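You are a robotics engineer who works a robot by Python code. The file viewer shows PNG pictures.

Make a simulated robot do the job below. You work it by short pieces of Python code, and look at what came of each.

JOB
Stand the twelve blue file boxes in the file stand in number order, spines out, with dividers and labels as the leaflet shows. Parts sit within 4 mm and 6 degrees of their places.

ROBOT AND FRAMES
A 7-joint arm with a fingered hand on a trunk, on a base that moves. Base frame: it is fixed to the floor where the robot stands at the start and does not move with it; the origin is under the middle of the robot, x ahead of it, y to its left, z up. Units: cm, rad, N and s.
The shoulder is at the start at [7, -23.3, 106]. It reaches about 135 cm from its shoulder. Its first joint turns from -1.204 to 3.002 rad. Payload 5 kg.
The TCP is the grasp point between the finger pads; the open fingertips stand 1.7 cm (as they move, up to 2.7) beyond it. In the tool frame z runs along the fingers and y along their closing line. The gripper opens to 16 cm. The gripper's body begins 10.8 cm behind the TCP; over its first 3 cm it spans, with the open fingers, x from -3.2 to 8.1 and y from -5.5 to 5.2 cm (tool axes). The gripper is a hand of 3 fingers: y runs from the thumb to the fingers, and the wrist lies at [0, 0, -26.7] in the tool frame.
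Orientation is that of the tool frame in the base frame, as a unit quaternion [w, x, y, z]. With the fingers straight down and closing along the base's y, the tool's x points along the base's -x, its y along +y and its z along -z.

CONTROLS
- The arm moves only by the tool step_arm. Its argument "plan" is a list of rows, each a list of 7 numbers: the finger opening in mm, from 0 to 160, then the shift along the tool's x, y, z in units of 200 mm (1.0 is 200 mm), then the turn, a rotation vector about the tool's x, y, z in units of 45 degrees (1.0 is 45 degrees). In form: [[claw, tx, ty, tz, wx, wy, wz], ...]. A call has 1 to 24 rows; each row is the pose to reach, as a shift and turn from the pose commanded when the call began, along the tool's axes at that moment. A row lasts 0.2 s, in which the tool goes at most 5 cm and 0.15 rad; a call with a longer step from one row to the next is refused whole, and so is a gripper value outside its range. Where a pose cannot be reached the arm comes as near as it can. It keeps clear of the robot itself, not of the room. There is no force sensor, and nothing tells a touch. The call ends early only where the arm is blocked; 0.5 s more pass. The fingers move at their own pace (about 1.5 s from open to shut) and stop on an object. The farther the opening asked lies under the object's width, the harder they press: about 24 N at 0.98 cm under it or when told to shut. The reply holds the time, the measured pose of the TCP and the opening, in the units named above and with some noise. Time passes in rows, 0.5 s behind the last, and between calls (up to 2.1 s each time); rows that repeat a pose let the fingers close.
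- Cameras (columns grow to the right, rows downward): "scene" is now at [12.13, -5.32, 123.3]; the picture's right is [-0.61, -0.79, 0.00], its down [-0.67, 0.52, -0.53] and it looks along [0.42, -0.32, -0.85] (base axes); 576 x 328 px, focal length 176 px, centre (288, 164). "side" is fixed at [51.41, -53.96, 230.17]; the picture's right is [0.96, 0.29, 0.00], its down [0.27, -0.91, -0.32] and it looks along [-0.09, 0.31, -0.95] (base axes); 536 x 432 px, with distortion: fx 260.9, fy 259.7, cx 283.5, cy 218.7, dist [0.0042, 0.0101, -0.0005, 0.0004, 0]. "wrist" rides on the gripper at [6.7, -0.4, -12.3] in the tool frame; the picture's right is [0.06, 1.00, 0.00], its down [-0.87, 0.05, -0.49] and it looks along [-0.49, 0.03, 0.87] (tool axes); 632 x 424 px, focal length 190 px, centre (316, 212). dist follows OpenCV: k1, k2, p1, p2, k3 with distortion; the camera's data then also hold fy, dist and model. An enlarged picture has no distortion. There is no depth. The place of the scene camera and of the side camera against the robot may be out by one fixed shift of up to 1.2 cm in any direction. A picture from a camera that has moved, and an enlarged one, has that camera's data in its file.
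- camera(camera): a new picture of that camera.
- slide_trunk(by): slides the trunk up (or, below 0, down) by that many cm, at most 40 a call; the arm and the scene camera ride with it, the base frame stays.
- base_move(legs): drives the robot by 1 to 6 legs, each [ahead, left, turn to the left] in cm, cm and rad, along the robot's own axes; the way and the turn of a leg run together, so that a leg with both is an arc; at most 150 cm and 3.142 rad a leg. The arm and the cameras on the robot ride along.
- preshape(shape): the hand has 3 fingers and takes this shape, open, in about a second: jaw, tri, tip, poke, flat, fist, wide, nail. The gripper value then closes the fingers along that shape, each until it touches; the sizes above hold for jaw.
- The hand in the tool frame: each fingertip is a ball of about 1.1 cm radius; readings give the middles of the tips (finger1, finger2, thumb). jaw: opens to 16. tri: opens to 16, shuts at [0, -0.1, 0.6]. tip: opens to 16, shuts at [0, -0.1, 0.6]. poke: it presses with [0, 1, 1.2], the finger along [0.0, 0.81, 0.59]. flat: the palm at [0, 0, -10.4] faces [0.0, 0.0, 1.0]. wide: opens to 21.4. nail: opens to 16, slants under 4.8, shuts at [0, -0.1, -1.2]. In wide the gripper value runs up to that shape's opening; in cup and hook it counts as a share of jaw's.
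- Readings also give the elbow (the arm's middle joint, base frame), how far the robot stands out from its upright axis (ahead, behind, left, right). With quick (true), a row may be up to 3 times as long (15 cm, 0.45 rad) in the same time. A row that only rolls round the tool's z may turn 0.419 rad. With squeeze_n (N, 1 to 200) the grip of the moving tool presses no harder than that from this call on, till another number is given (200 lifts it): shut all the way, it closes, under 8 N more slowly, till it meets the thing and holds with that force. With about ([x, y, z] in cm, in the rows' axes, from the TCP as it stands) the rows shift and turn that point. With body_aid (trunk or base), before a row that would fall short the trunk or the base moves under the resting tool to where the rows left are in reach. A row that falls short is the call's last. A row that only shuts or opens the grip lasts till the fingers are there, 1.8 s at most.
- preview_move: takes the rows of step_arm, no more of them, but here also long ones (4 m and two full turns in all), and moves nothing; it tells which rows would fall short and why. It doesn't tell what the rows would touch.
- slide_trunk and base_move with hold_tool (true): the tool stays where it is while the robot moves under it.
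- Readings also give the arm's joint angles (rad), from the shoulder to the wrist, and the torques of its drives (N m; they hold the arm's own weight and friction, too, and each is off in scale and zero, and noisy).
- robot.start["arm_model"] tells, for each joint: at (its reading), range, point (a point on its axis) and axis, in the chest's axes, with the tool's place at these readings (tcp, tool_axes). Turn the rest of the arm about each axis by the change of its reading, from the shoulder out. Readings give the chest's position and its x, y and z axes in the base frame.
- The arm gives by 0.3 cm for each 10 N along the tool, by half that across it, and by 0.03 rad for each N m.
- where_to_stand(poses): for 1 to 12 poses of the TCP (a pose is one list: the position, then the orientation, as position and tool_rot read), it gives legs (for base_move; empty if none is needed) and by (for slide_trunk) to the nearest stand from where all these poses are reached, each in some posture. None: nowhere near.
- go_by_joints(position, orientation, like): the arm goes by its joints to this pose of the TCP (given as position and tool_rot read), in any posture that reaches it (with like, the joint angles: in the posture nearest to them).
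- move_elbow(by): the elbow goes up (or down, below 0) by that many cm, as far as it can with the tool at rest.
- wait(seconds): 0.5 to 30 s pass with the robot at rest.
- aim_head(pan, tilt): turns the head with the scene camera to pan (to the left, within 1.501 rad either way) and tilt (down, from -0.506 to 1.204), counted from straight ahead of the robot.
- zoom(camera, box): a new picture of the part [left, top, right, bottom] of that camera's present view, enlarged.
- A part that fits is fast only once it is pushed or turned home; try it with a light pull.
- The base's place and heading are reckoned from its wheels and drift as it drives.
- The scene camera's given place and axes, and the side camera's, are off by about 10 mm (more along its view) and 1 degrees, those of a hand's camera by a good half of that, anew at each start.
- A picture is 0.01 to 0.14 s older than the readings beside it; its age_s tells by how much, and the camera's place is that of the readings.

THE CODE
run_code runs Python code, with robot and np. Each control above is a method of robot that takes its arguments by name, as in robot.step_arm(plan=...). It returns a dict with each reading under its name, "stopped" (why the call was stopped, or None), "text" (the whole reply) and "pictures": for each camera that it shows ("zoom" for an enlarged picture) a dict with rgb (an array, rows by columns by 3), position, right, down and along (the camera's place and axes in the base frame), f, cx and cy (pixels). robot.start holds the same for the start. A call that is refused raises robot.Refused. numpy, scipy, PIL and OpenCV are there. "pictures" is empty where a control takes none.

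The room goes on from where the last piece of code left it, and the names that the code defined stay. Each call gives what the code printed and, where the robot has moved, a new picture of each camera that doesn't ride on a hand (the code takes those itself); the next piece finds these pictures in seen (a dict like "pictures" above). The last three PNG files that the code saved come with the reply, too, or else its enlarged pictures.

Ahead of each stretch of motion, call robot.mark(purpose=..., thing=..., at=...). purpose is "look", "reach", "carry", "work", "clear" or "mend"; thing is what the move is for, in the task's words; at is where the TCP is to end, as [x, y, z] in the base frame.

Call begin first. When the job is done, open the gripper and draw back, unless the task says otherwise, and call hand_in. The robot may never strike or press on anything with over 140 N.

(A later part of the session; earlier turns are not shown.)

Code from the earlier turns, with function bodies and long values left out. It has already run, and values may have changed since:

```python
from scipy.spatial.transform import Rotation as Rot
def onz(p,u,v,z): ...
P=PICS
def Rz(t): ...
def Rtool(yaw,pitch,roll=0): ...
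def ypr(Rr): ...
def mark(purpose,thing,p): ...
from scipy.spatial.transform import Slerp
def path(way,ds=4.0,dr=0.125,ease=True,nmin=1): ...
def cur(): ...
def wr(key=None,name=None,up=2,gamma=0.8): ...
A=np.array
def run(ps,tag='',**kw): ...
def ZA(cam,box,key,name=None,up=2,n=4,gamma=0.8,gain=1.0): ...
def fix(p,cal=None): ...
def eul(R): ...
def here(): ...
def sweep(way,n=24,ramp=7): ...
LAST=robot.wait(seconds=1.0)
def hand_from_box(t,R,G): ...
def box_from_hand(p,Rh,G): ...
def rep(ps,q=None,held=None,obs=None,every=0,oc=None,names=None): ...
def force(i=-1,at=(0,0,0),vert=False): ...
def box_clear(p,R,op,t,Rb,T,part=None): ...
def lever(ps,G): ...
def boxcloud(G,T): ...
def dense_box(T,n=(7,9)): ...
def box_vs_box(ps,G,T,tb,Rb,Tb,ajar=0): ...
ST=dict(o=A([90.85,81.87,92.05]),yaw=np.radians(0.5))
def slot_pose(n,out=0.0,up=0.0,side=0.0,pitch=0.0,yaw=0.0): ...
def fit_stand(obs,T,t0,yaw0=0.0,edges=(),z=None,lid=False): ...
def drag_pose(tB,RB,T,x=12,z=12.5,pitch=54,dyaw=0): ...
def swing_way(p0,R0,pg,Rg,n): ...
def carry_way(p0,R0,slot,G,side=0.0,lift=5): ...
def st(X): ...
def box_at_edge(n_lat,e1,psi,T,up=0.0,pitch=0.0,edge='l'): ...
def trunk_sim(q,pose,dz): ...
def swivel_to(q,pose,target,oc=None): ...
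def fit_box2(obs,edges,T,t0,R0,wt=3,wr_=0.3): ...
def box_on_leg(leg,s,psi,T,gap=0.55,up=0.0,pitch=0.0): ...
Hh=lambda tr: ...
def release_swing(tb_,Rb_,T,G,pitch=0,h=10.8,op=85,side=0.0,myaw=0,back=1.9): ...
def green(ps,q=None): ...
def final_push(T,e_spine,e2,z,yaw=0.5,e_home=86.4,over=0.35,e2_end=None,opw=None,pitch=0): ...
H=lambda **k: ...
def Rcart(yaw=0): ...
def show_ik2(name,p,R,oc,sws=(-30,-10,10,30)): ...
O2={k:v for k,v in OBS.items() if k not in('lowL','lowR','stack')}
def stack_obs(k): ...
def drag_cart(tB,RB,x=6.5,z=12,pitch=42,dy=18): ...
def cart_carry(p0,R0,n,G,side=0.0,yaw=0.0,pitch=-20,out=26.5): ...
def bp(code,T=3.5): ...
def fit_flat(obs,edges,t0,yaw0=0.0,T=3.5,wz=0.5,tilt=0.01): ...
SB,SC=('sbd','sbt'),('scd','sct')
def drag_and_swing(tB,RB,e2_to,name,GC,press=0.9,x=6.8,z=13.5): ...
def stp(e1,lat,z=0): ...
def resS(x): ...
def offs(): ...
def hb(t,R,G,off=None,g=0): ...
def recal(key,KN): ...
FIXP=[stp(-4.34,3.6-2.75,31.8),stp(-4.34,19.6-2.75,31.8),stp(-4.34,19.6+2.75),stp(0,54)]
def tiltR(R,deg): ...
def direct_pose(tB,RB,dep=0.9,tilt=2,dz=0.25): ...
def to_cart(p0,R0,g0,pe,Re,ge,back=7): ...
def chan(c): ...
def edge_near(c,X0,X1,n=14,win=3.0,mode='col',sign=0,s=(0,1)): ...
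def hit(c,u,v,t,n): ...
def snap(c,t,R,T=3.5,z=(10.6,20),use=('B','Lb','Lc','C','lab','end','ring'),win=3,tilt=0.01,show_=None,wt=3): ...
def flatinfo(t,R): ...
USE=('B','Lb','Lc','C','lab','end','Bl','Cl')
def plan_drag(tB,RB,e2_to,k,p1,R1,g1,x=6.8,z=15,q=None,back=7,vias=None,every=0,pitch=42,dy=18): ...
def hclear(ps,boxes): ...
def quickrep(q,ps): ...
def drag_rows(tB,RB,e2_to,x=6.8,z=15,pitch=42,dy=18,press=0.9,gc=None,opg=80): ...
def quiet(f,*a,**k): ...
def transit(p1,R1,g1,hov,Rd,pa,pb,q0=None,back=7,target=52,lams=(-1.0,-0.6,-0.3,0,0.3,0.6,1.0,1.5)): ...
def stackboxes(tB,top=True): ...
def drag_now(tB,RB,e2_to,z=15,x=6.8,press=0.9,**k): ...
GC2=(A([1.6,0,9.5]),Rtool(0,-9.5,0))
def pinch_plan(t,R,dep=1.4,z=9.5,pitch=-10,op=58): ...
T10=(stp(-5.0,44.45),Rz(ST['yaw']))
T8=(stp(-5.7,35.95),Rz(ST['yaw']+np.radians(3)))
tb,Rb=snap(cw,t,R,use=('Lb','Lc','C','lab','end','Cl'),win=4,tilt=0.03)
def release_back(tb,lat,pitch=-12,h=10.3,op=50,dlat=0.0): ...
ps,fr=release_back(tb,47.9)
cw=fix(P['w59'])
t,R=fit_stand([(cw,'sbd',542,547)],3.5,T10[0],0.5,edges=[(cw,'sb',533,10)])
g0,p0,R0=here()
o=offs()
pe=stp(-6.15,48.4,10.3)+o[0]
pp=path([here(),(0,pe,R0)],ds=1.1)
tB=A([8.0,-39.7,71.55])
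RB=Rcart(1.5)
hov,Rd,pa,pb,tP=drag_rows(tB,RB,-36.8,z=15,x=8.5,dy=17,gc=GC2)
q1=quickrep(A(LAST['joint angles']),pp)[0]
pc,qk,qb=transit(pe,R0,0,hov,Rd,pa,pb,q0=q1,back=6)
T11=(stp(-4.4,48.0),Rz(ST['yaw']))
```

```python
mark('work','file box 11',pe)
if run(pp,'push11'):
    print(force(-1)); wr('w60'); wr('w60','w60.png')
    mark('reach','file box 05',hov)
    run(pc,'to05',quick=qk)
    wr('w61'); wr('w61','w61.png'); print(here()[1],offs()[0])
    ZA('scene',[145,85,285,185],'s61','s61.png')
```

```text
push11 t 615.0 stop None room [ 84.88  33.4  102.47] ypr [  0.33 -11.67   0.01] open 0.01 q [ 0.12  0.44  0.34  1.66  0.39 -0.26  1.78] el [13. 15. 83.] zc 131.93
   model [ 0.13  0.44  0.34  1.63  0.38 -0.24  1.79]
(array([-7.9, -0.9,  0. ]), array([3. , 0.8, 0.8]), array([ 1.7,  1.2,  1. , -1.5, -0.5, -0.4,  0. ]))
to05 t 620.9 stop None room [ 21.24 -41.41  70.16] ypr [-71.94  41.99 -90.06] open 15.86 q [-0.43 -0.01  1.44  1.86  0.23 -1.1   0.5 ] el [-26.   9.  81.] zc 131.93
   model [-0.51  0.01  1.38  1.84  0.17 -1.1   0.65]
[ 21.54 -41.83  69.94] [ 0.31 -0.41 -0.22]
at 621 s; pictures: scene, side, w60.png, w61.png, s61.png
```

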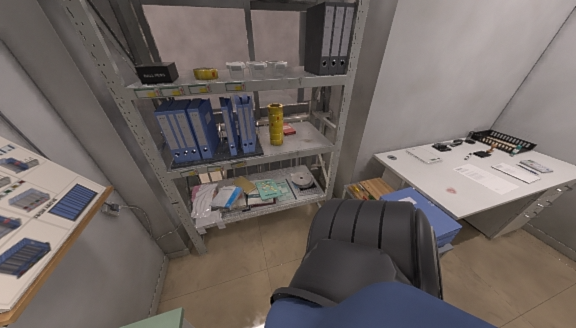

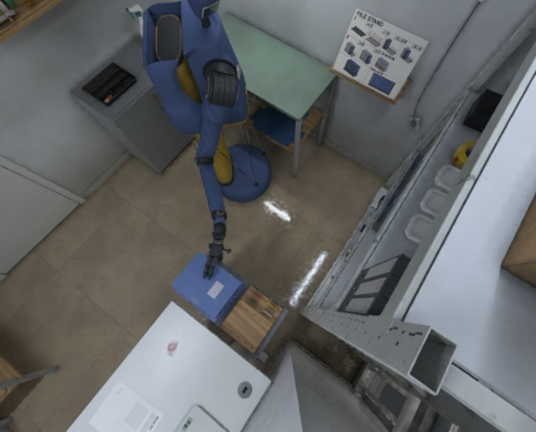

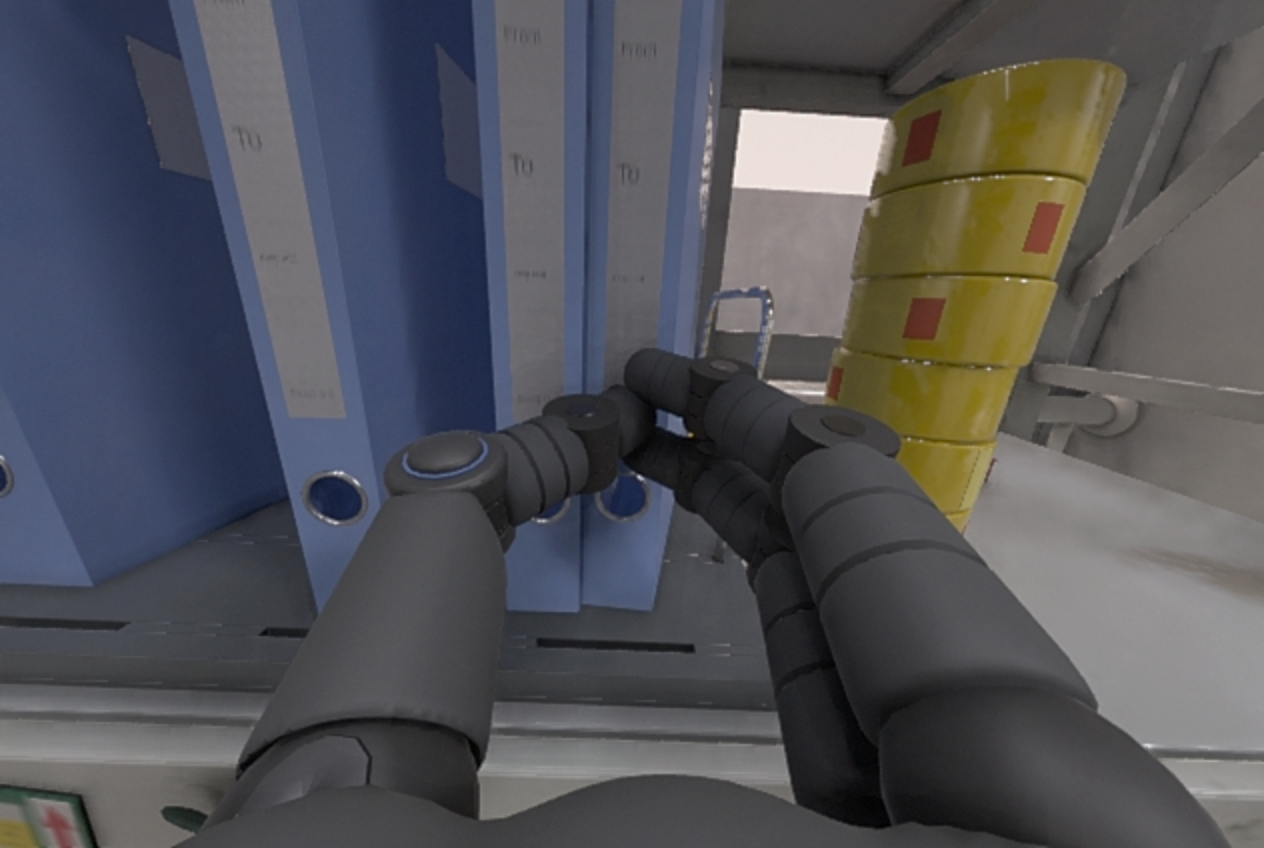

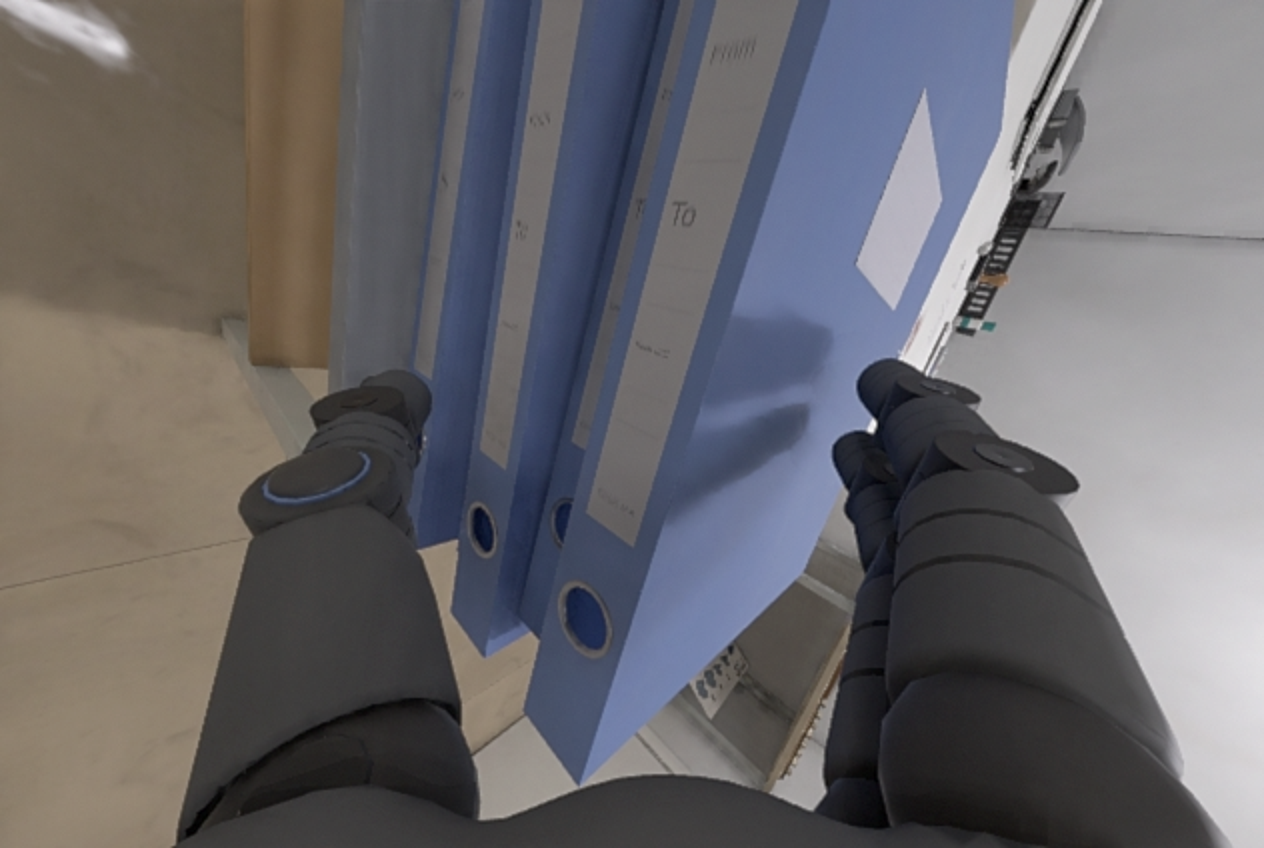

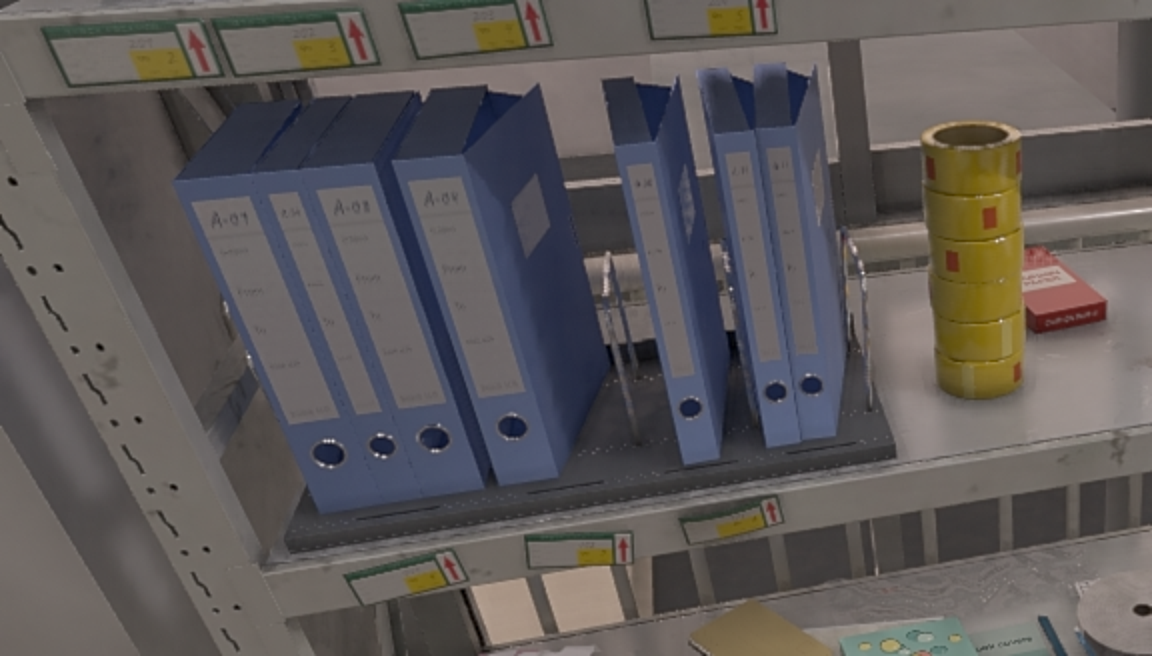

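```python
cw=fix(P['w61'])
t,R=fit_flat([(cw,'scd',581,785),(cw,'sbd',523,711),(cw,'ring',584,619),(cw,'lab',610,530),(cw,'ocd',803,571)],[(cw,SC,830,0)],A([8.0,-39.7,71.4]),1.5,wz=0.3)
t,R=snap(cw,t,R,use=('Lb','Lc','lab','end'),z=(10.6,22)); print(flatinfo(t,R))
t12,R12=fit_flat([(cw,'scd',486,658),(cw,'sbd',450,610),(cw,'ring',482,529),(cw,'lab',492,460)],[(cw,SB,529,0)],A([8.5,-39.6,64.3]),1.0,wz=0.3)
t12,R12=snap(cw,t12,R12,use=('Lb','Lc','lab','end'),z=(10.6,22)); print(flatinfo(t12,R12))
c60=fix(P['w60'])
print([st(onz(c60,u/2,v/2,92.05)) for u,v in ((538,642),(694,649),(578,612),(582,605),(652,611),(262,633))])
OFFC=offs()[0]
tB=A([t[0],t[1],t[2]+0.25]); RB=Rcart(1.5)
pa,pb,tP=drag_now(tB,RB,-36.6,z=15,x=8.3,dy=17,gc=GC2)
```

```text
flat [  7.96 -39.47  71.67] yaw 1.7 tilt [-2.8 -0.5] res 4.2
snap [  7.89 -39.48  71.55] n 24 med 0.2 bad 0
(array([ 17.38, -39.24,  71.62]), array([ 1.4, -0.4,  0.6]))
flat [  6.93 -39.97  64.26] yaw 2.4 tilt [ 0.1 -0.2] res 1.6
snap [  7.01 -39.93  64.23] n 24 med 0.04 bad 0
(array([ 16.5 , -39.47,  64.44]), array([ 2.8, -1.3,  0.7]))
[array([ -6.55, -44.54,   0.  ]), array([ -6.58, -51.46,   0.  ]), array([ -4.75, -46.07,   0.  ]), array([ -4.29, -46.21,   0.  ]), array([ -4.49, -49.7 ,   0.  ]), array([ -6.66, -32.69,   0.  ])]
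{'sw': 39, 'marg': 0.31, 'j': 2, 'body': 0.9, 'err': 0.03, 'arm': 25.9} 6 8
[1.6 1.6 1.7 2.3 2.3 2.3] [3.5 4.  3.  2.4 2.  2.  2.2 2.4] [0.21, 1.91, 2.63, 3.03, 3.12, 2.94, 2.64, 2.46]
at 621 s; pictures: none, as the robot has not moved
```

```python
tB=A([t[0],t[1],71.6])
pa,pb,tP=drag_now(tB,RB,-36.6,z=15.5,x=8.3,dy=15,gc=GC2)
mark('work','file box 05',pa[-1][1])
if run(pa+pb,'drag05'):
    wr('w62'); wr('w62','w62.png'); print(here()[1],offs()[0],tP)
    cw=fix(P['w62']); t,R=snap(cw,tP+A([0,0.3,0]),RB,use=USE,win=6,show_='o62.png'); print(flatinfo(t,R))
```

```text
{'sw': 43, 'marg': 0.32, 'j': 5, 'body': 2.5, 'err': 0.03, 'arm': 25.8} 6 8
[1.6 1.7 1.9 2.2 2.3 2.3] [3.5 4.1 3.1 2.5 2.1 2.  2.2 2.4] [0.2, 1.9, 2.63, 3.03, 3.13, 2.95, 2.63, 2.46]
drag05 t 624.2 stop None room [ 16.76 -35.07  71.69] ypr [-78.74   3.32 -90.11] open 9.03 q [-0.58 -0.03  0.86  1.75  1.22 -0.38  0.35] el [-31.   6.  84.] zc 131.92
   model [-0.52 -0.07  0.94  1.75  1.14 -0.33  0.32]
[ 17.08 -35.27  71.58] [ 0.33 -0.21 -0.11] [  7.89 -36.85  71.6 ]
snap [  8.08 -36.86  71.74] n 55 med 0.26 bad 3
(array([ 17.57, -36.68,  71.71]), array([1.1, 0.2, 0. ]))
at 624 s; pictures: scene, side, w62.png, o62.png
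```

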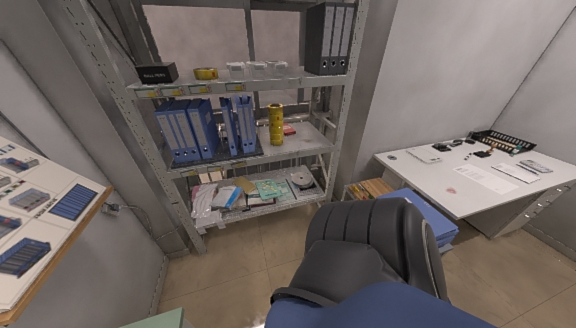

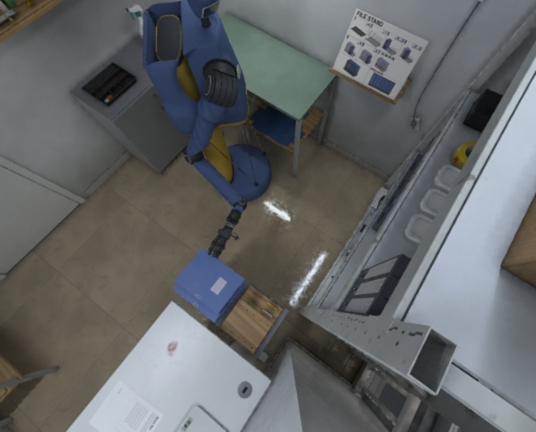

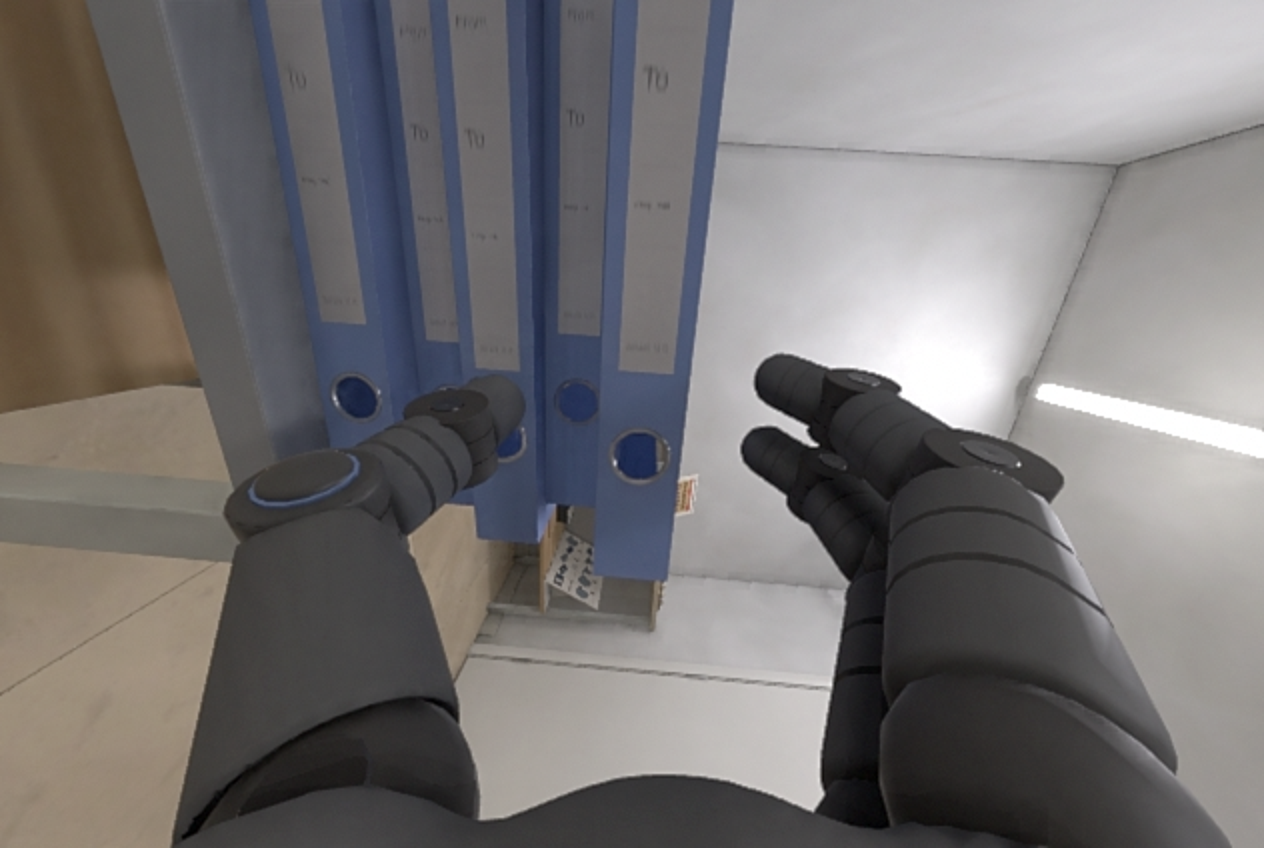

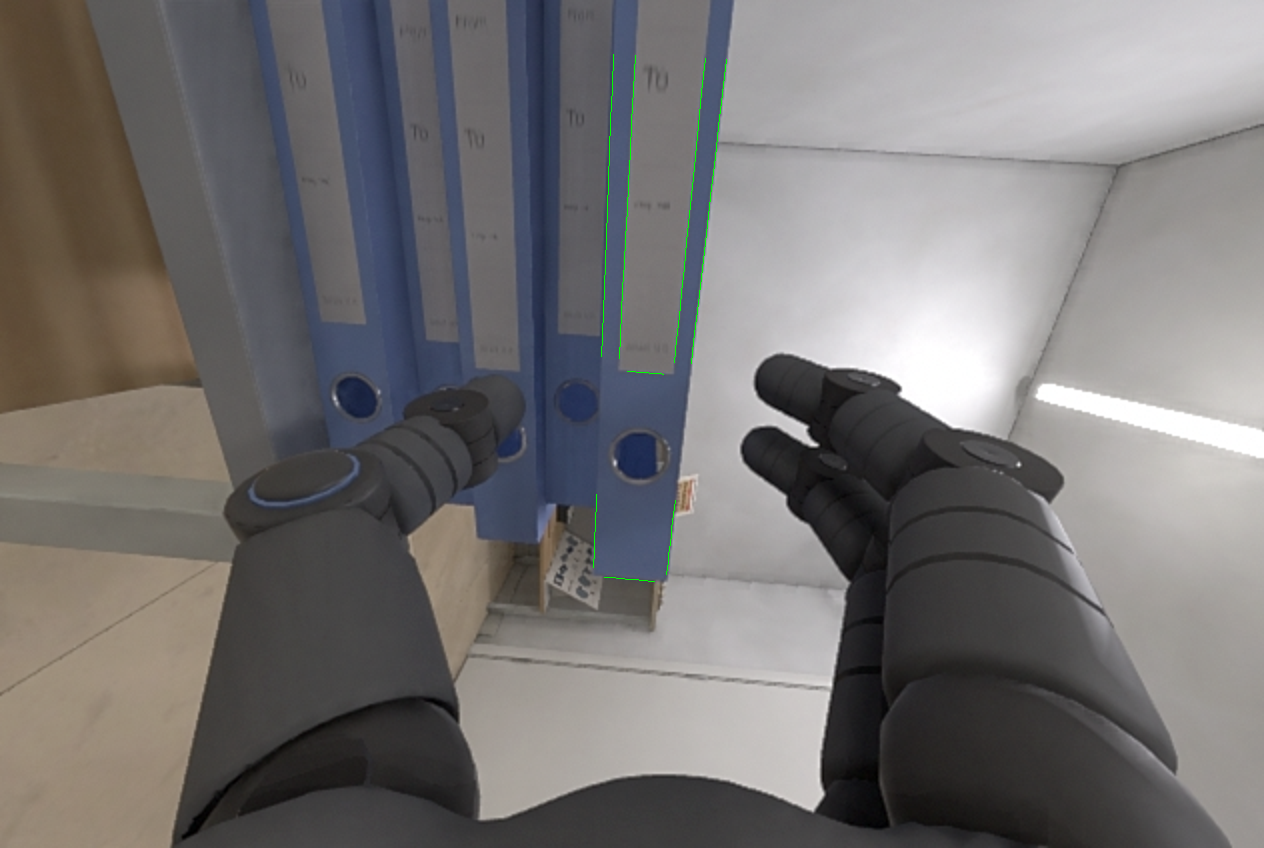

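```python
t7,R7=fit_flat([(cw,'ring',576,401),(cw,'lab',578,334),(cw,'sbd',547,503)],[(cw,SB,546,0)],A([8,-42.5,68.1]),0,wz=0.2)
t7,R7=snap(cw,t7,R7,use=('B','Lb','lab','end'),wt=0.5); print(flatinfo(t7,R7))
t12,R12=snap(cw,A([7.1,-39.9,64.6]),Rcart(2.5),use=('Lb','Lc','lab','end'),win=5); print(flatinfo(t12,R12))
ps,G,pg,Rg=pinch_plan(t,R,dep=1.35,op=52)
print('thumb',[box_clear(pg,Rg,op,t_,R_,3.5) for op in (5.2,6.5) for t_,R_ in ((t7,R7),(t12,R12))],[box_clear(p-offs()[0],R_,g/10,t12,R12,3.5) for g,p,R_ in ps[:-1]])
O2['b10']=([86.0,31.8,92],[110,39.3,124])
def cart_carry2(p0,R0,n,G,side=0.0,yaw=0.0,pitch=-20,out=26.5,back=6):
    p1,R1=hand_from_box(*slot_pose(n,out=out,up=2.0,side=side,pitch=pitch,yaw=yaw),G); z0=p0[2]; y0=ypr(R0)[0]
    return [(0,p0,R0),(0,p0+A([0.3,0.8,2.5]),Rtool(y0,-3,-90)),(0,p0+A([11,9,6+0.2*(82-z0)]),Rtool(-64,-14,-79)),(0,A([53-back,0.3*p1[1]-10,0.35*z0+0.65*p1[2]]),Rtool(-30,-30,-42)),(0,p1-A([back*0.8,11,1]),Rtool(-6+yaw,ypr(R1)[1],-8)),(0,p1,R1)]
q1=quickrep(A(LAST['joint angles']),ps)[0]
way=cart_carry2(ps[-1][1],ps[-1][2],5,G,side=-1.4,out=27); pc,qk=sweep(way,24,7)
q2=rep(pc,q=q1,held=boxcloud(G,3.5),obs=O2,names=['b10','b8','b1','up','mid','postR','tape'],every=4); print(O2['b1'])
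```

```text
flat [  8.83 -41.98  68.04] yaw -1.5 tilt [-0.   0.3] res 1.1
snap [  8.81 -41.86  68.06] n 24 med 0.19 bad 1
(array([ 18.31, -42.02,  68.02]), array([-1. ,  0.3, -0. ]))
snap [  7.15 -40.1   64.55] n 24 med 0.2 bad 0
(array([ 16.63, -39.58,  64.61]), array([ 3.1, -0.4, -0.1]))
{'sw': 49, 'marg': 0.25, 'j': 5, 'body': 3.9, 'err': 0.0, 'arm': 22.8} [ 17.6  -38.03  71.71] [-78.9   0.  -90. ]
thumb [2.34, 0.69, 2.34, 0.19] [2.55, 1.46, 0.84, 0.69]
sweep: max step 6.8 0.164
rows 24 q [0.04 0.05 0.05 1.88 0.63 0.22 1.38] sw 2 marg 0.24 j5 err 0.01 body 4.3 green 12.6 arm 12.6 green hand 3.9 b1 [23, 34]
    {'b10': 9.0, 'b8': 4.8, 'b1': 3.9, 'up': 8.6, 'mid': 10.5, 'postR': 15.7, 'tape': 19.6}
    [ 18. -38.  72.] [-79.  -0. -90.] [-0.56  0.01  0.89  1.65  1.2  -0.32  0.39] [-29.   5.  83.] 49
    [ 24. -33.  78.] [-70.  -9. -83.] [-0.56  0.02  0.84  1.73  1.19 -0.15  0.47] [-29.   5.  83.] 48
    [ 38. -15.  85.] [-48. -18. -62.] [-0.51  0.06  0.65  1.87  1.07  0.06  0.73] [-26.   5.  82.] 40
    [47.  8. 93.] [-29. -30. -41.] [-0.4   0.09  0.43  1.95  0.94  0.3   0.98] [-21.   9.  79.] 27
    [ 51.  34. 100.] [-13. -29. -18.] [-0.23  0.07  0.19  2.07  0.78  0.22  1.11] [-15.  17.  77.] 10
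    [ 56.  53. 103.] [ -1. -30.  -2.] [-0.    0.05  0.06  1.92  0.66  0.22  1.34] [-7. 27. 76.] 2
([86.2, 55, 92], [110.5, 81.7, 124])
at 624 s; pictures: none, as the robot has not moved
```

```python
mark('reach','file box 05',pg)
run(ps,'pinch05')
wr('w63'); wr('w63','w63.png'); cw=fix(P['w63']); ph,Rh=cur()
t,R=snap(cw,*box_from_hand(ph,Rh,G),use=USE,win=5); G=((ph-t)@R,R.T@Rh); print(G[0],ypr(G[1]))
if G[0][0]>1.05 and 3.0<LAST['opening']<3.45:
    mark('carry','file box 05',pc[-1][1])
    run(pc,'carry05',quick=qk)
    wr('w64'); wr('w64','w64.png'); print(here()[1],ypr(here()[2]))
    ZA('scene',[145,85,285,185],'s64','s64.png')
    cw=fix(P['w64']); ph,Rh=cur(); t,R=box_from_hand(ph,Rh,(G[0]-A([0,0,0.2]),Rtool(-1,-14,1)))
    tb,Rb=snap(cw,t,R,use=USE,win=5,tilt=0.05); print((ph-tb)@Rb, ypr(Rb.T@Rh))
```

```text
pinch05 t 626.8 stop None room [ 17.54 -38.22  71.66] ypr [-79.3    0.07 -90.17] open 3.31 q [-0.57  0.01  0.88  1.66  1.22 -0.34  0.4 ] el [-30.   5.  83.] zc 131.89
   model [-0.56  0.01  0.89  1.65  1.2  -0.32  0.4 ]
snap [  8.02 -36.77  71.73] n 55 med 0.34 bad 0
[1.69 0.02 9.48] [-0.07 -9.26  0.11]
carry05 t 632.9 stop None room [ 57.97  56.3  103.43] ypr [  0.11 -30.04  -0.17] open 3.23 q [0.04 0.02 0.07 1.89 0.6  0.22 1.35] el [-6. 30. 76.] zc 131.91
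   model [0.04 0.06 0.04 1.88 0.65 0.21 1.38]
[ 57.75  56.18 103.44] [  0.5 -30.    0. ]
snap [58.8  55.92 93.83] n 53 med 0.42 bad 7
[1.8  0.2  9.47] [ -1.09 -14.32   0.77]
at 633 s; pictures: scene, side, w63.png, w64.png, s64.png
```

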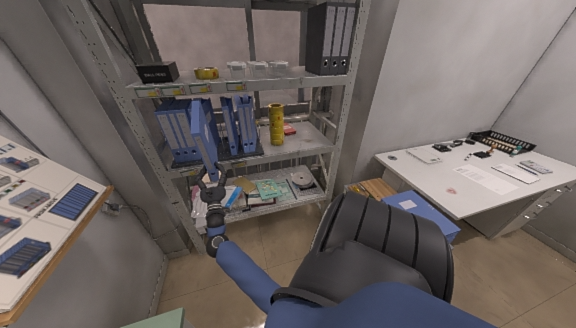

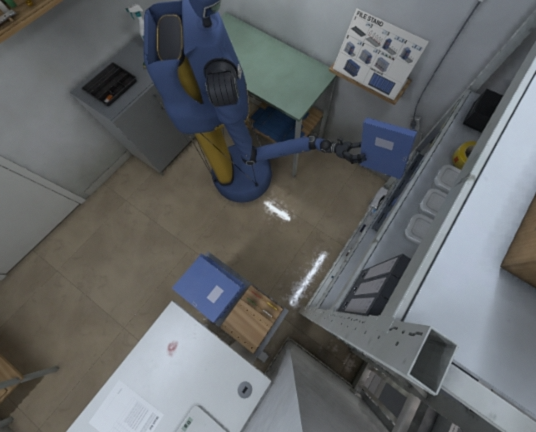

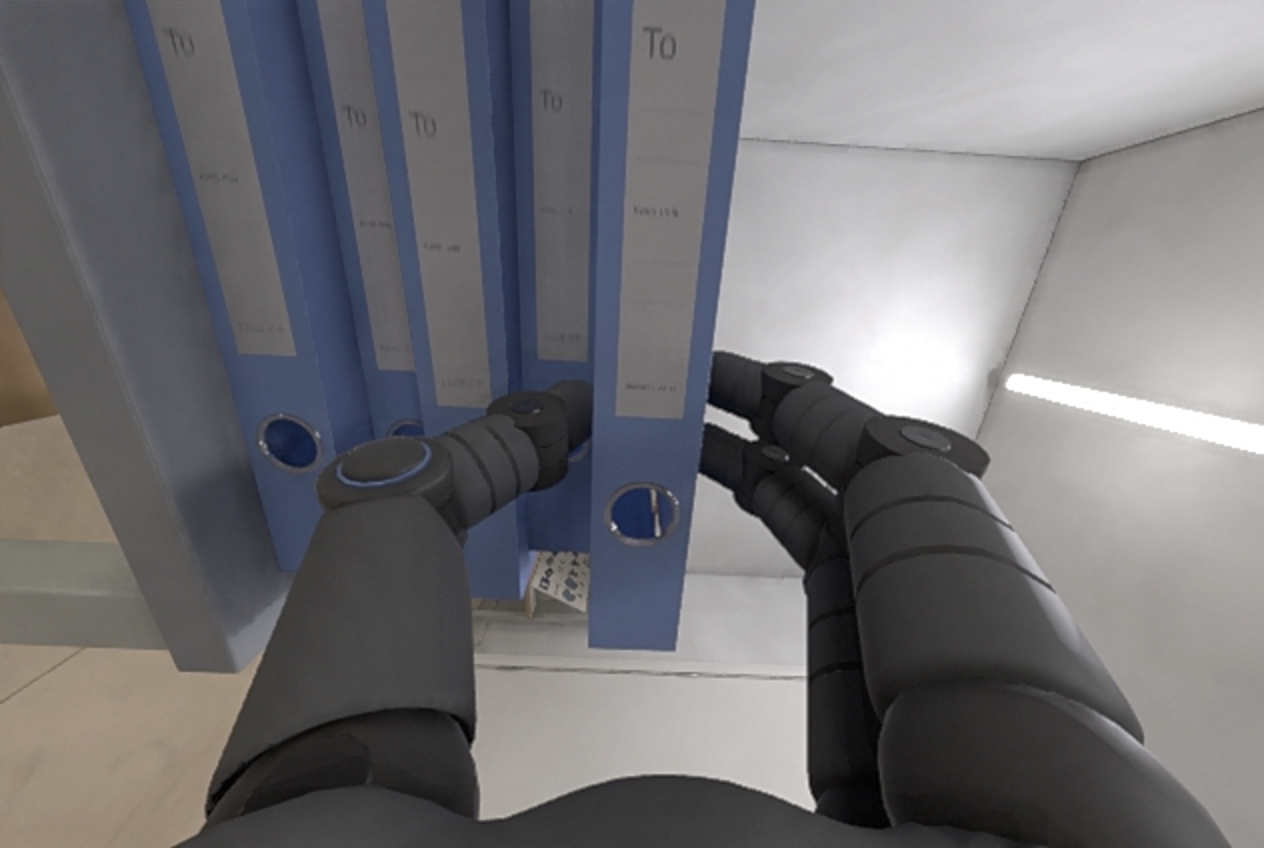

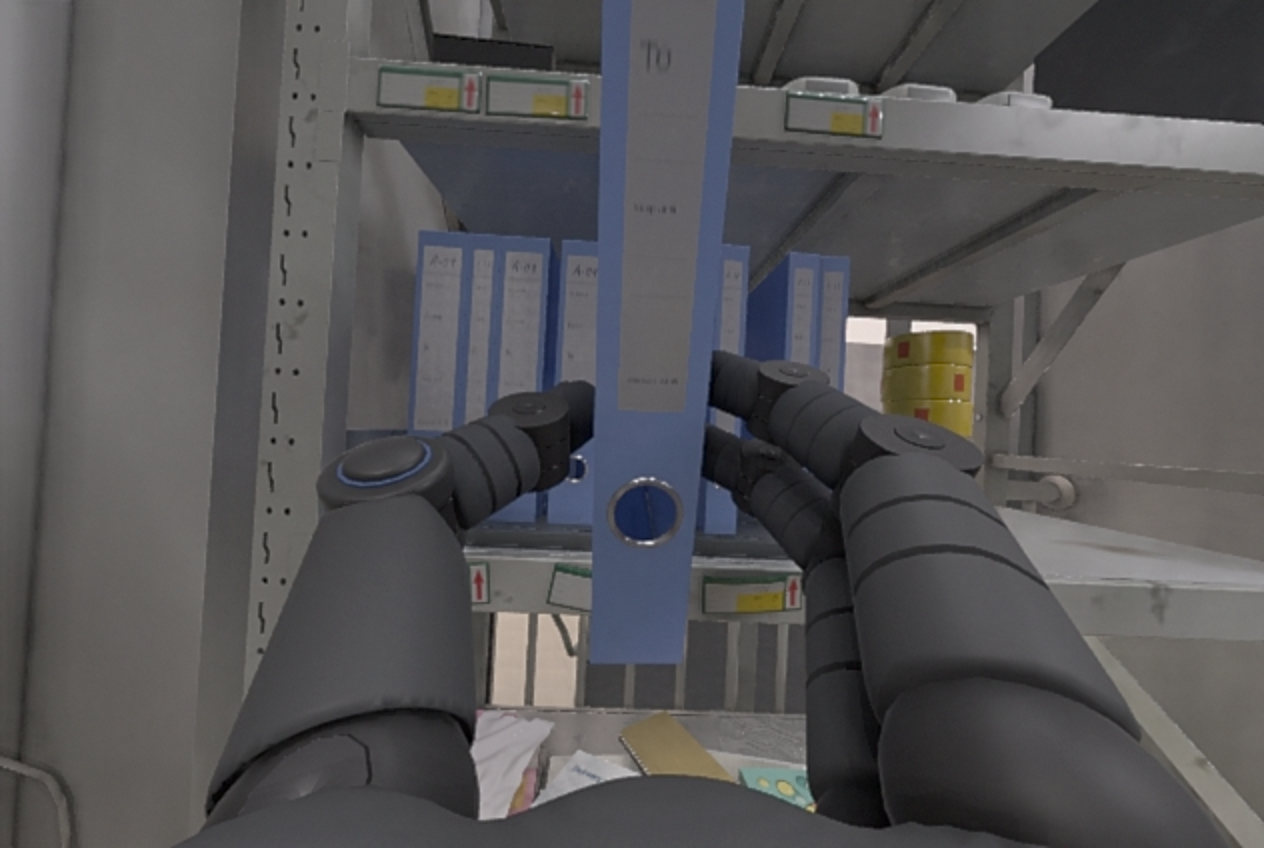

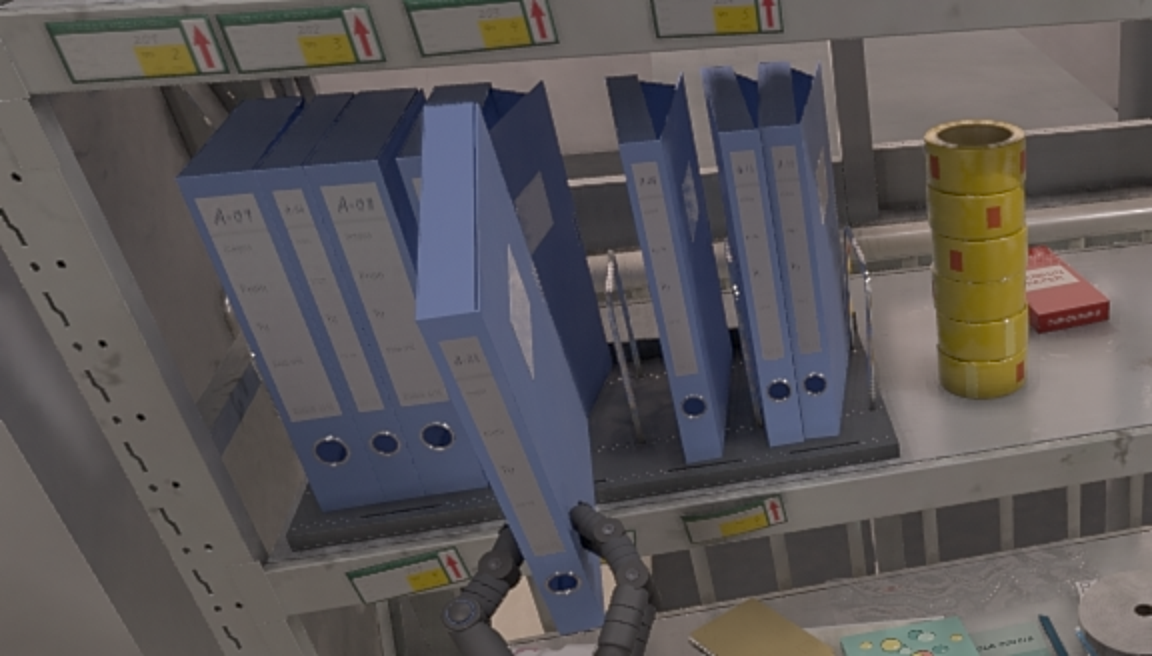

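```python
cs=recal('s64',[(FIXP[0],179,180),(stp(0,30),641,442),(stp(0,54),873,409),(stp(-4.34,0.85),321,510)])
tb,Rb=fit_box2([(cw,'scd',682,663),(cw,'sbd',590,663),(cs,'sbd',558,635),(cs,'scd',601,628),(cs,'sbt',416,321),(cs,'sct',480,312),(cs,'obt',424,106)],[(cw,SC,745,0),(cw,SB,602,0),(cw,SB,595,330),(cw,SC,715,310)],3.5,tb,Rb,wt=0.3,wr_=0.1)
print((ph-tb)@Rb, ypr(Rb.T@Rh))
ZA('scene',[192,132,212,145],'zz','zz.png',up=1)
t,R=fit_stand([(cw,'sbt',562,240),(cw,'sbd',548,523)],5.5,stp(-4.34,19.6),0.5); print(st(t))
t,R=fit_stand([(cw,'sbt',418,231)],5.5,stp(-4.34,3.6),0.5); print(st(t))
G=(A([1.85,0.15,9.2]),Rtool(-1.3,-15.8,0.8))
off=offs(); print(off[0],eul(off[1]))
T4=(stp(-4.4,19.6),Rz(ST['yaw']))
W=[here()]+[hb(*slot_pose(5,**k),G,off) for k in (dict(out=20,up=1.3,pitch=-8,side=-1.4),dict(out=12,up=0.7,pitch=-3.5,side=-1.0),dict(out=6.5,up=0.25,pitch=-1,side=-0.3),dict(out=3.65,up=-0.05,pitch=0,side=-0.1))]
ps=path(W,ds=2.6,dr=0.08)
rep(ps,held=boxcloud(G,3.5),obs=O2,names=['d3','up','mid','tray','b8'])
print([box_clear(ps[-1][1]-off[0],ps[-1][2],op,*T4,5.5) for op in (3.1,4.8)],[box_clear(ps[-1][1]-off[0],ps[-1][2],op,*T8,3.5) for op in (3.1,4.8)])
print(box_vs_box([(g,p-off[0],off[1].T@R) for g,p,R in ps],G,3.5,*T4,5.5).round(2))
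```

```text
recal 1.6
fit [58.12 56.01 94.37] st [-32.96 -25.57   2.32] [  2.4  -14.86  -1.31] res 4.7
[2.19 0.09 8.79] [ -2.41 -15.15   0.58]
stand fit [86.71 62.27  0.5   0.  ] res [ 1.2 -0.3 -1.1 -0.7  0.   0. ]
[ -4.31 -19.56   0.  ]
stand fit [86.8  78.56  0.5   0.  ] res [ 0. -0.  0.  0.]
[-4.08 -3.28  0.  ]
[-0.22 -0.12  0.01] [0.47 0.04 0.15]
rows 12 q [ 0.42  0.15  0.21  1.42  0.5  -0.    1.49] sw 0 marg 0.43 j2 err 0.00 body 3.9 green 12.9 arm 12.9 green hand -0.5 b1 [11, 1]
    {'d3': 2.4, 'up': 3.5, 'mid': 1.8, 'tray': 0.0, 'b8': 4.8}
[0.08, 0.07] [4.88, 4.26]
[3.98 1.88 1.28 1.28 1.26 1.15 1.01 0.82 0.5  0.2  0.06 0.  ]
at 633 s; pictures: zz.png
```

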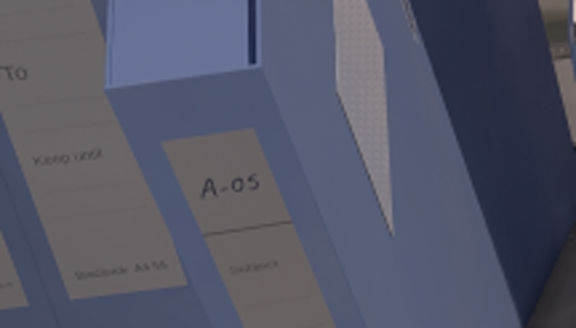

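```python
mark('carry','file box 05',ps[-1][1])
ok=run(ps,'in05')
wr('w65'); wr('w65','w65.png'); f_=force(-1); print(f_,here()[1])
cw=fix(P['w65']); ph,Rh=cur(); t,R=box_from_hand(ph,Rh,G)
tb,Rb=snap(cw,t,R,use=('Lb','Lc','C','lab','end','Cl'),win=5,tilt=0.03); print((ph-tb)@Rb, ypr(Rb.T@Rh),st(tb),eul(Rb))
if ok and abs(st(tb)[2])<0.7 and abs(st(tb)[0]+8)<0.7 and abs(f_[0][0])<9:
    ps,fr=release_back(tb,23.9)
    mark('clear','file box 05',ps[-1][1]); run(ps,'rel05')
    wr('w66'); wr('w66','w66.png')
ZA('scene',[145,85,285,185],'s66','s66.png')
```

```text
in05 t 635.8 stop None room [ 84.68  57.83 100.99] ypr [ -1.16 -15.64   0.67] open 3.18 q [ 0.41  0.14  0.22  1.44  0.51 -0.01  1.47] el [13. 38. 83.] zc 131.93
   model [ 0.42  0.15  0.21  1.42  0.5  -0.    1.49]
(array([-2. , -1.8, -2.1]), array([2.5, 0.7, 0.8]), array([ 2.3,  1.3, -1.7,  0.8, -0.7,  0.4,  0.1])) [ 84.7   57.75 101.21]
snap [83.13 57.65 91.54] n 32 med 1.04 bad 12
[1.2  0.27 9.5 ] [  2.73 -17.67   0.61] [ -7.93 -24.15  -0.51] [-3.88  2.03 -0.04]
rel05 t 640.4 stop None room [ 80.48  57.86 102.57] ypr [  1.13 -12.36   0.19] open 0.03 q [ 0.35  0.13  0.2   1.59  0.51 -0.15  1.43] el [10. 36. 81.] zc 131.94
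   model [ 0.35  0.13  0.21  1.59  0.5  -0.15  1.43]
at 640 s; pictures: scene, side, w65.png, w66.png, s66.png
```

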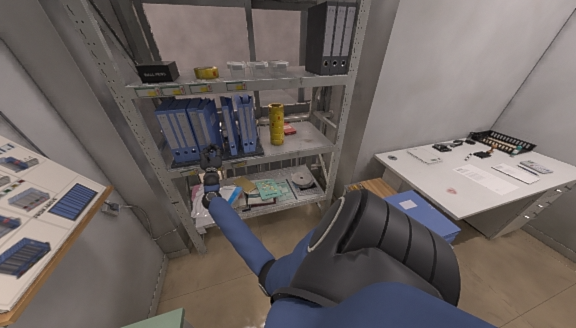

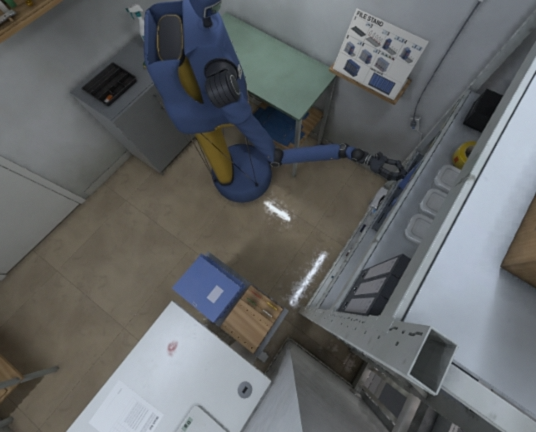

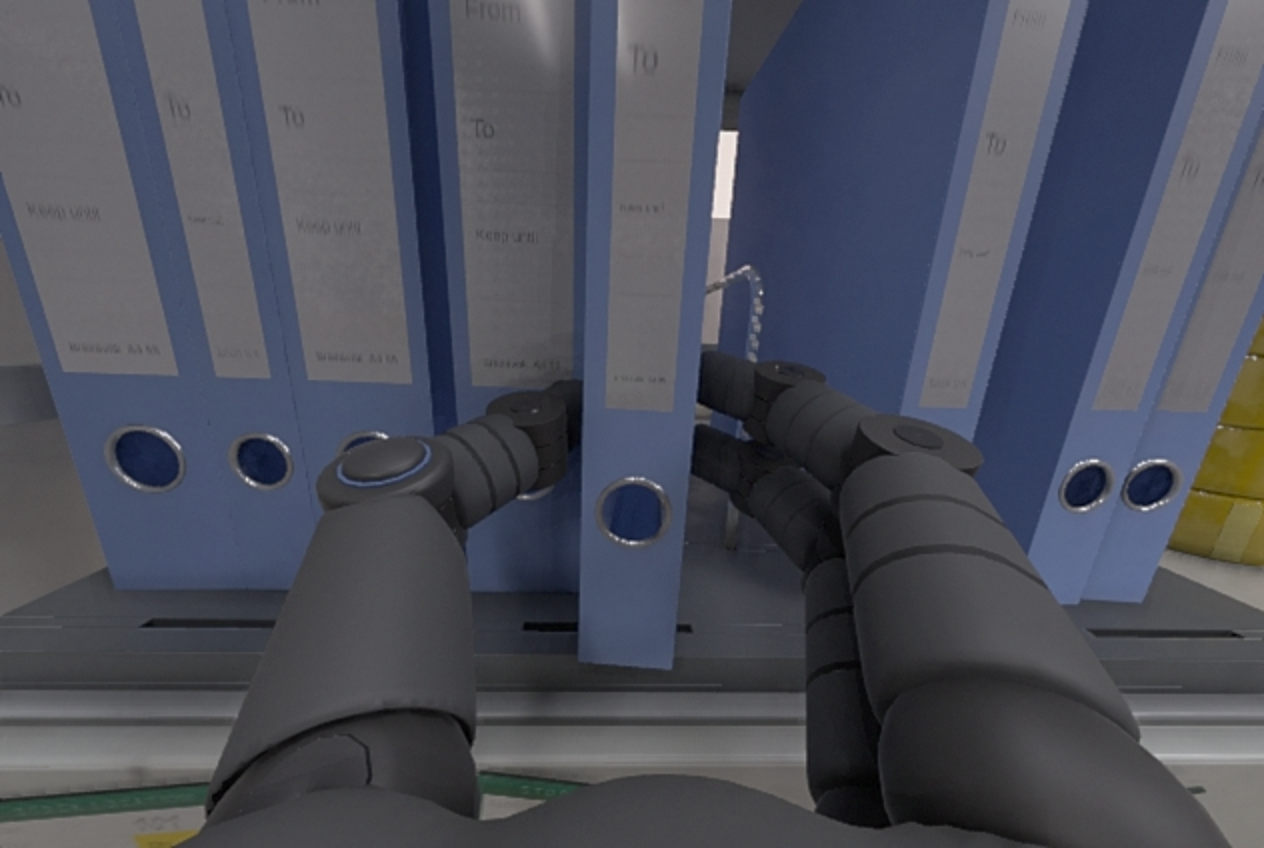

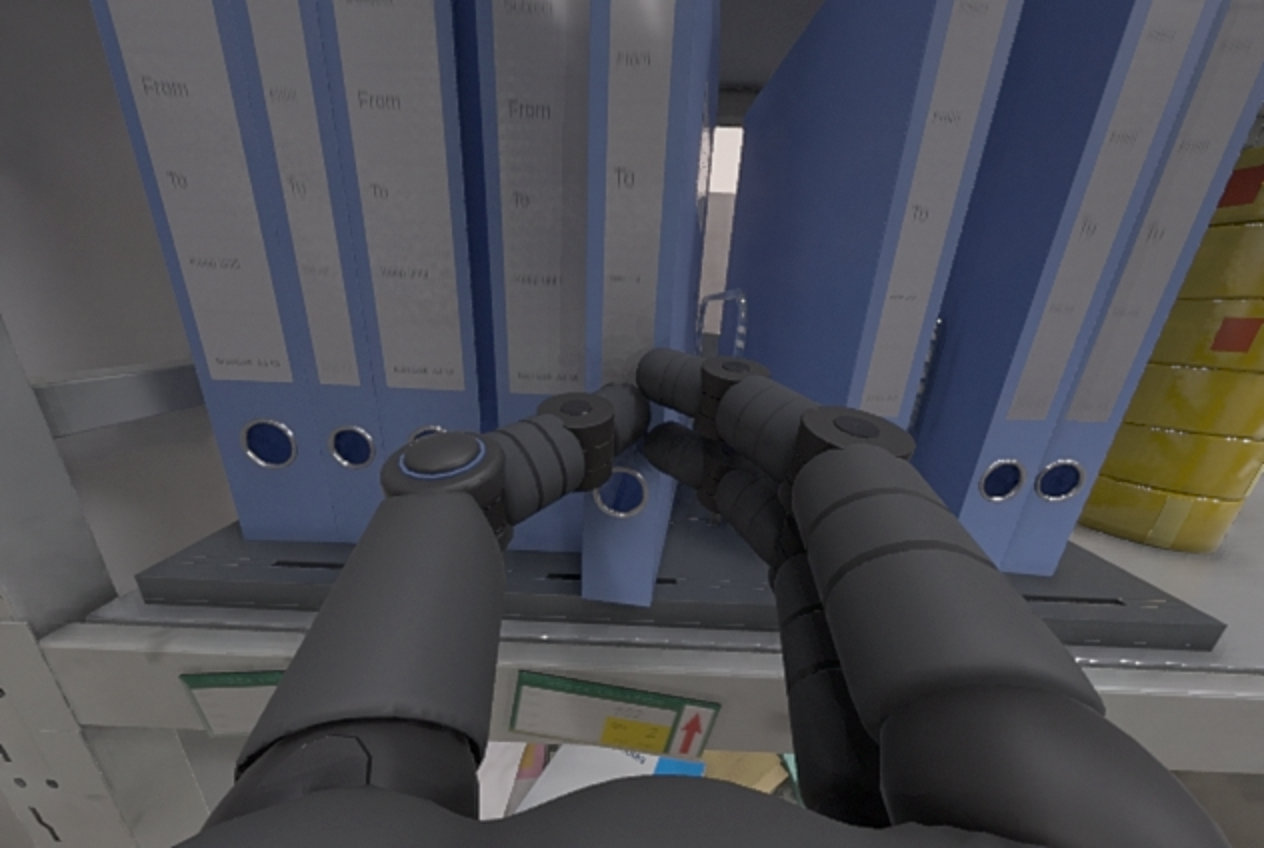

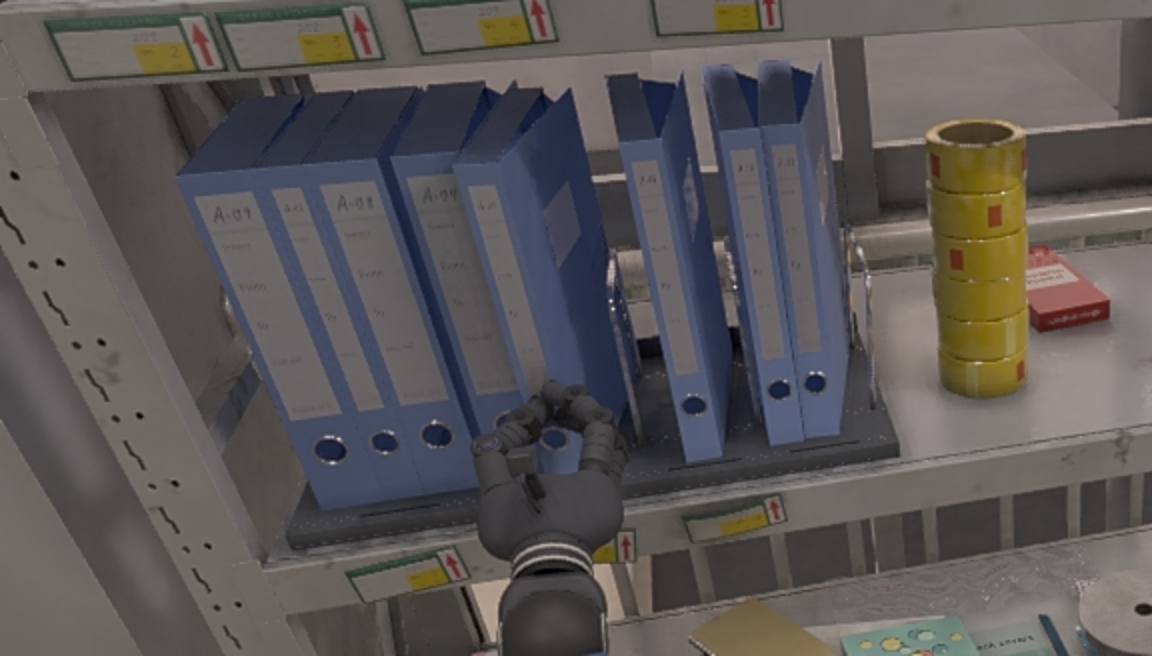

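```python
ZA('wrist',[315,125,405,185],'zz','zz.png',up=1,n=2)
cw=fix(P['w66'])
t,R=fit_stand([(cw,'sbd',582,599),(cw,'scd',649,606)],3.5,tb,-4,edges=[(cw,'sb',591,10),(cw,'sc',693,10)]); print(st(t))
t4,_=fit_stand([],5.5,T4[0],0.5,edges=[(cw,'sb',477,10),(cw,'sb',497,420)]); print(st(t4))
print([st(onz(cw,u/2,v/2,92.05)) for u,v in ((549,576),(676,582),(273,564),(1124,603),(243,540),(550,552))])
g0,p0,R0=here(); o=offs(); print(o[0])
pe=stp(-6.15,24.25,10.3)+o[0]
pp=path([here(),(0,pe,R0)],ds=1.1)
tB=A([8.8,-41.9,68.05]); RB=Rcart(-1.0); OFFC=A([0.3,-0.25,-0.15])
hov,Rd,pa,pb,tP=drag_rows(tB,RB,-35.2,z=15,x=6.5,dy=17,gc=GC2)
q1=quickrep(A(LAST['joint angles']),pp)[0]
pc,qk,qb=transit(pe,R0,0,hov,Rd,pa,pb,q0=q1,back=8)
print(hclear(pc,stackboxes(tB))[-9:].round(1),hclear(pa,stackboxes(tB,False)).round(1),hclear(pb,stackboxes(tB,False)).round(1))
print([box_clear(p,R,g/10,*T8,3.5) for g,p,R in pp[-1:]+pc[:9]],[box_clear(p,R,g/10,*T10,3.5) for g,p,R in pc[:12]])
rep(pp+pc,obs=O2,names=['mid','postR','tape','rack']); print([int(g) for g,p,R in pc])
```

```text
stand fit [82.94 58.57 -4.73  0.  ] res [-2.5 -1.2 -1.2 -0.2  1.1 -3.4 -0.2  0. ]
[ -8.11 -23.23   0.  ]
stand fit [177.24  96.12   0.5    0.  ] res [ 0.3 -0.3 -0.   0. ]
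[86.51 13.5   0.  ]
[array([ -6.44, -19.6 ,   0.  ]), array([ -6.41, -26.59,   0.  ]), array([-6.58, -4.7 ,  0.  ]), array([ -6.3 , -51.78,   0.  ]), array([-4.65, -1.21,  0.  ]), array([ -4.32, -19.2 ,   0.  ])]
[-0.02 -0.06 -0.  ]
0.3 True {'sw': 40, 'marg': 0.44, 'j': 2, 'body': 4.8, 'err': 0.02, 'arm': 16.7} {'sw': 53, 'marg': 0.12, 'j': 5, 'body': 4.5, 'err': 0.03, 'arm': 22.2} [-0.57  0.04  0.75  1.64  1.35 -0.41  0.4 ]
[20.8 15.2 10.5  7.2  5.1  2.7  1.4  0.9  0.8] [ 0.8 -0.1 -1.2 -1.2 -0.   1.4  2.4  2.4  2.4] [3.6 4.6 4.1 3.9 4.2 4.  3.8 3.8]
[5.57, 5.65, 6.26, 7.91, 10.73, 10.64, 11.29, 12.36, 15.53, 20.65] [13.64, 14.26, 15.55, 17.57, 15.41, 13.58, 13.13, 13.63, 16.34, 21.57, 27.44, 33.19]
rows 30 q [-0.54  0.04  1.31  1.76  0.25 -1.07  0.69] sw 41 marg 0.44 j2 err 0.02 body 4.8 green 16.7 arm 16.7 green hand -0.7 b1 [5, 0]
    {'mid': 7.2, 'postR': 30.4, 'tape': 22.7, 'rack': 11.9}
[0, 0, 0, 5, 23, 38, 51, 65, 80, 90, 99, 108, 118, 127, 136, 146, 151, 154, 156, 159, 160, 160, 160, 160]
at 640 s; pictures: zz.png
```

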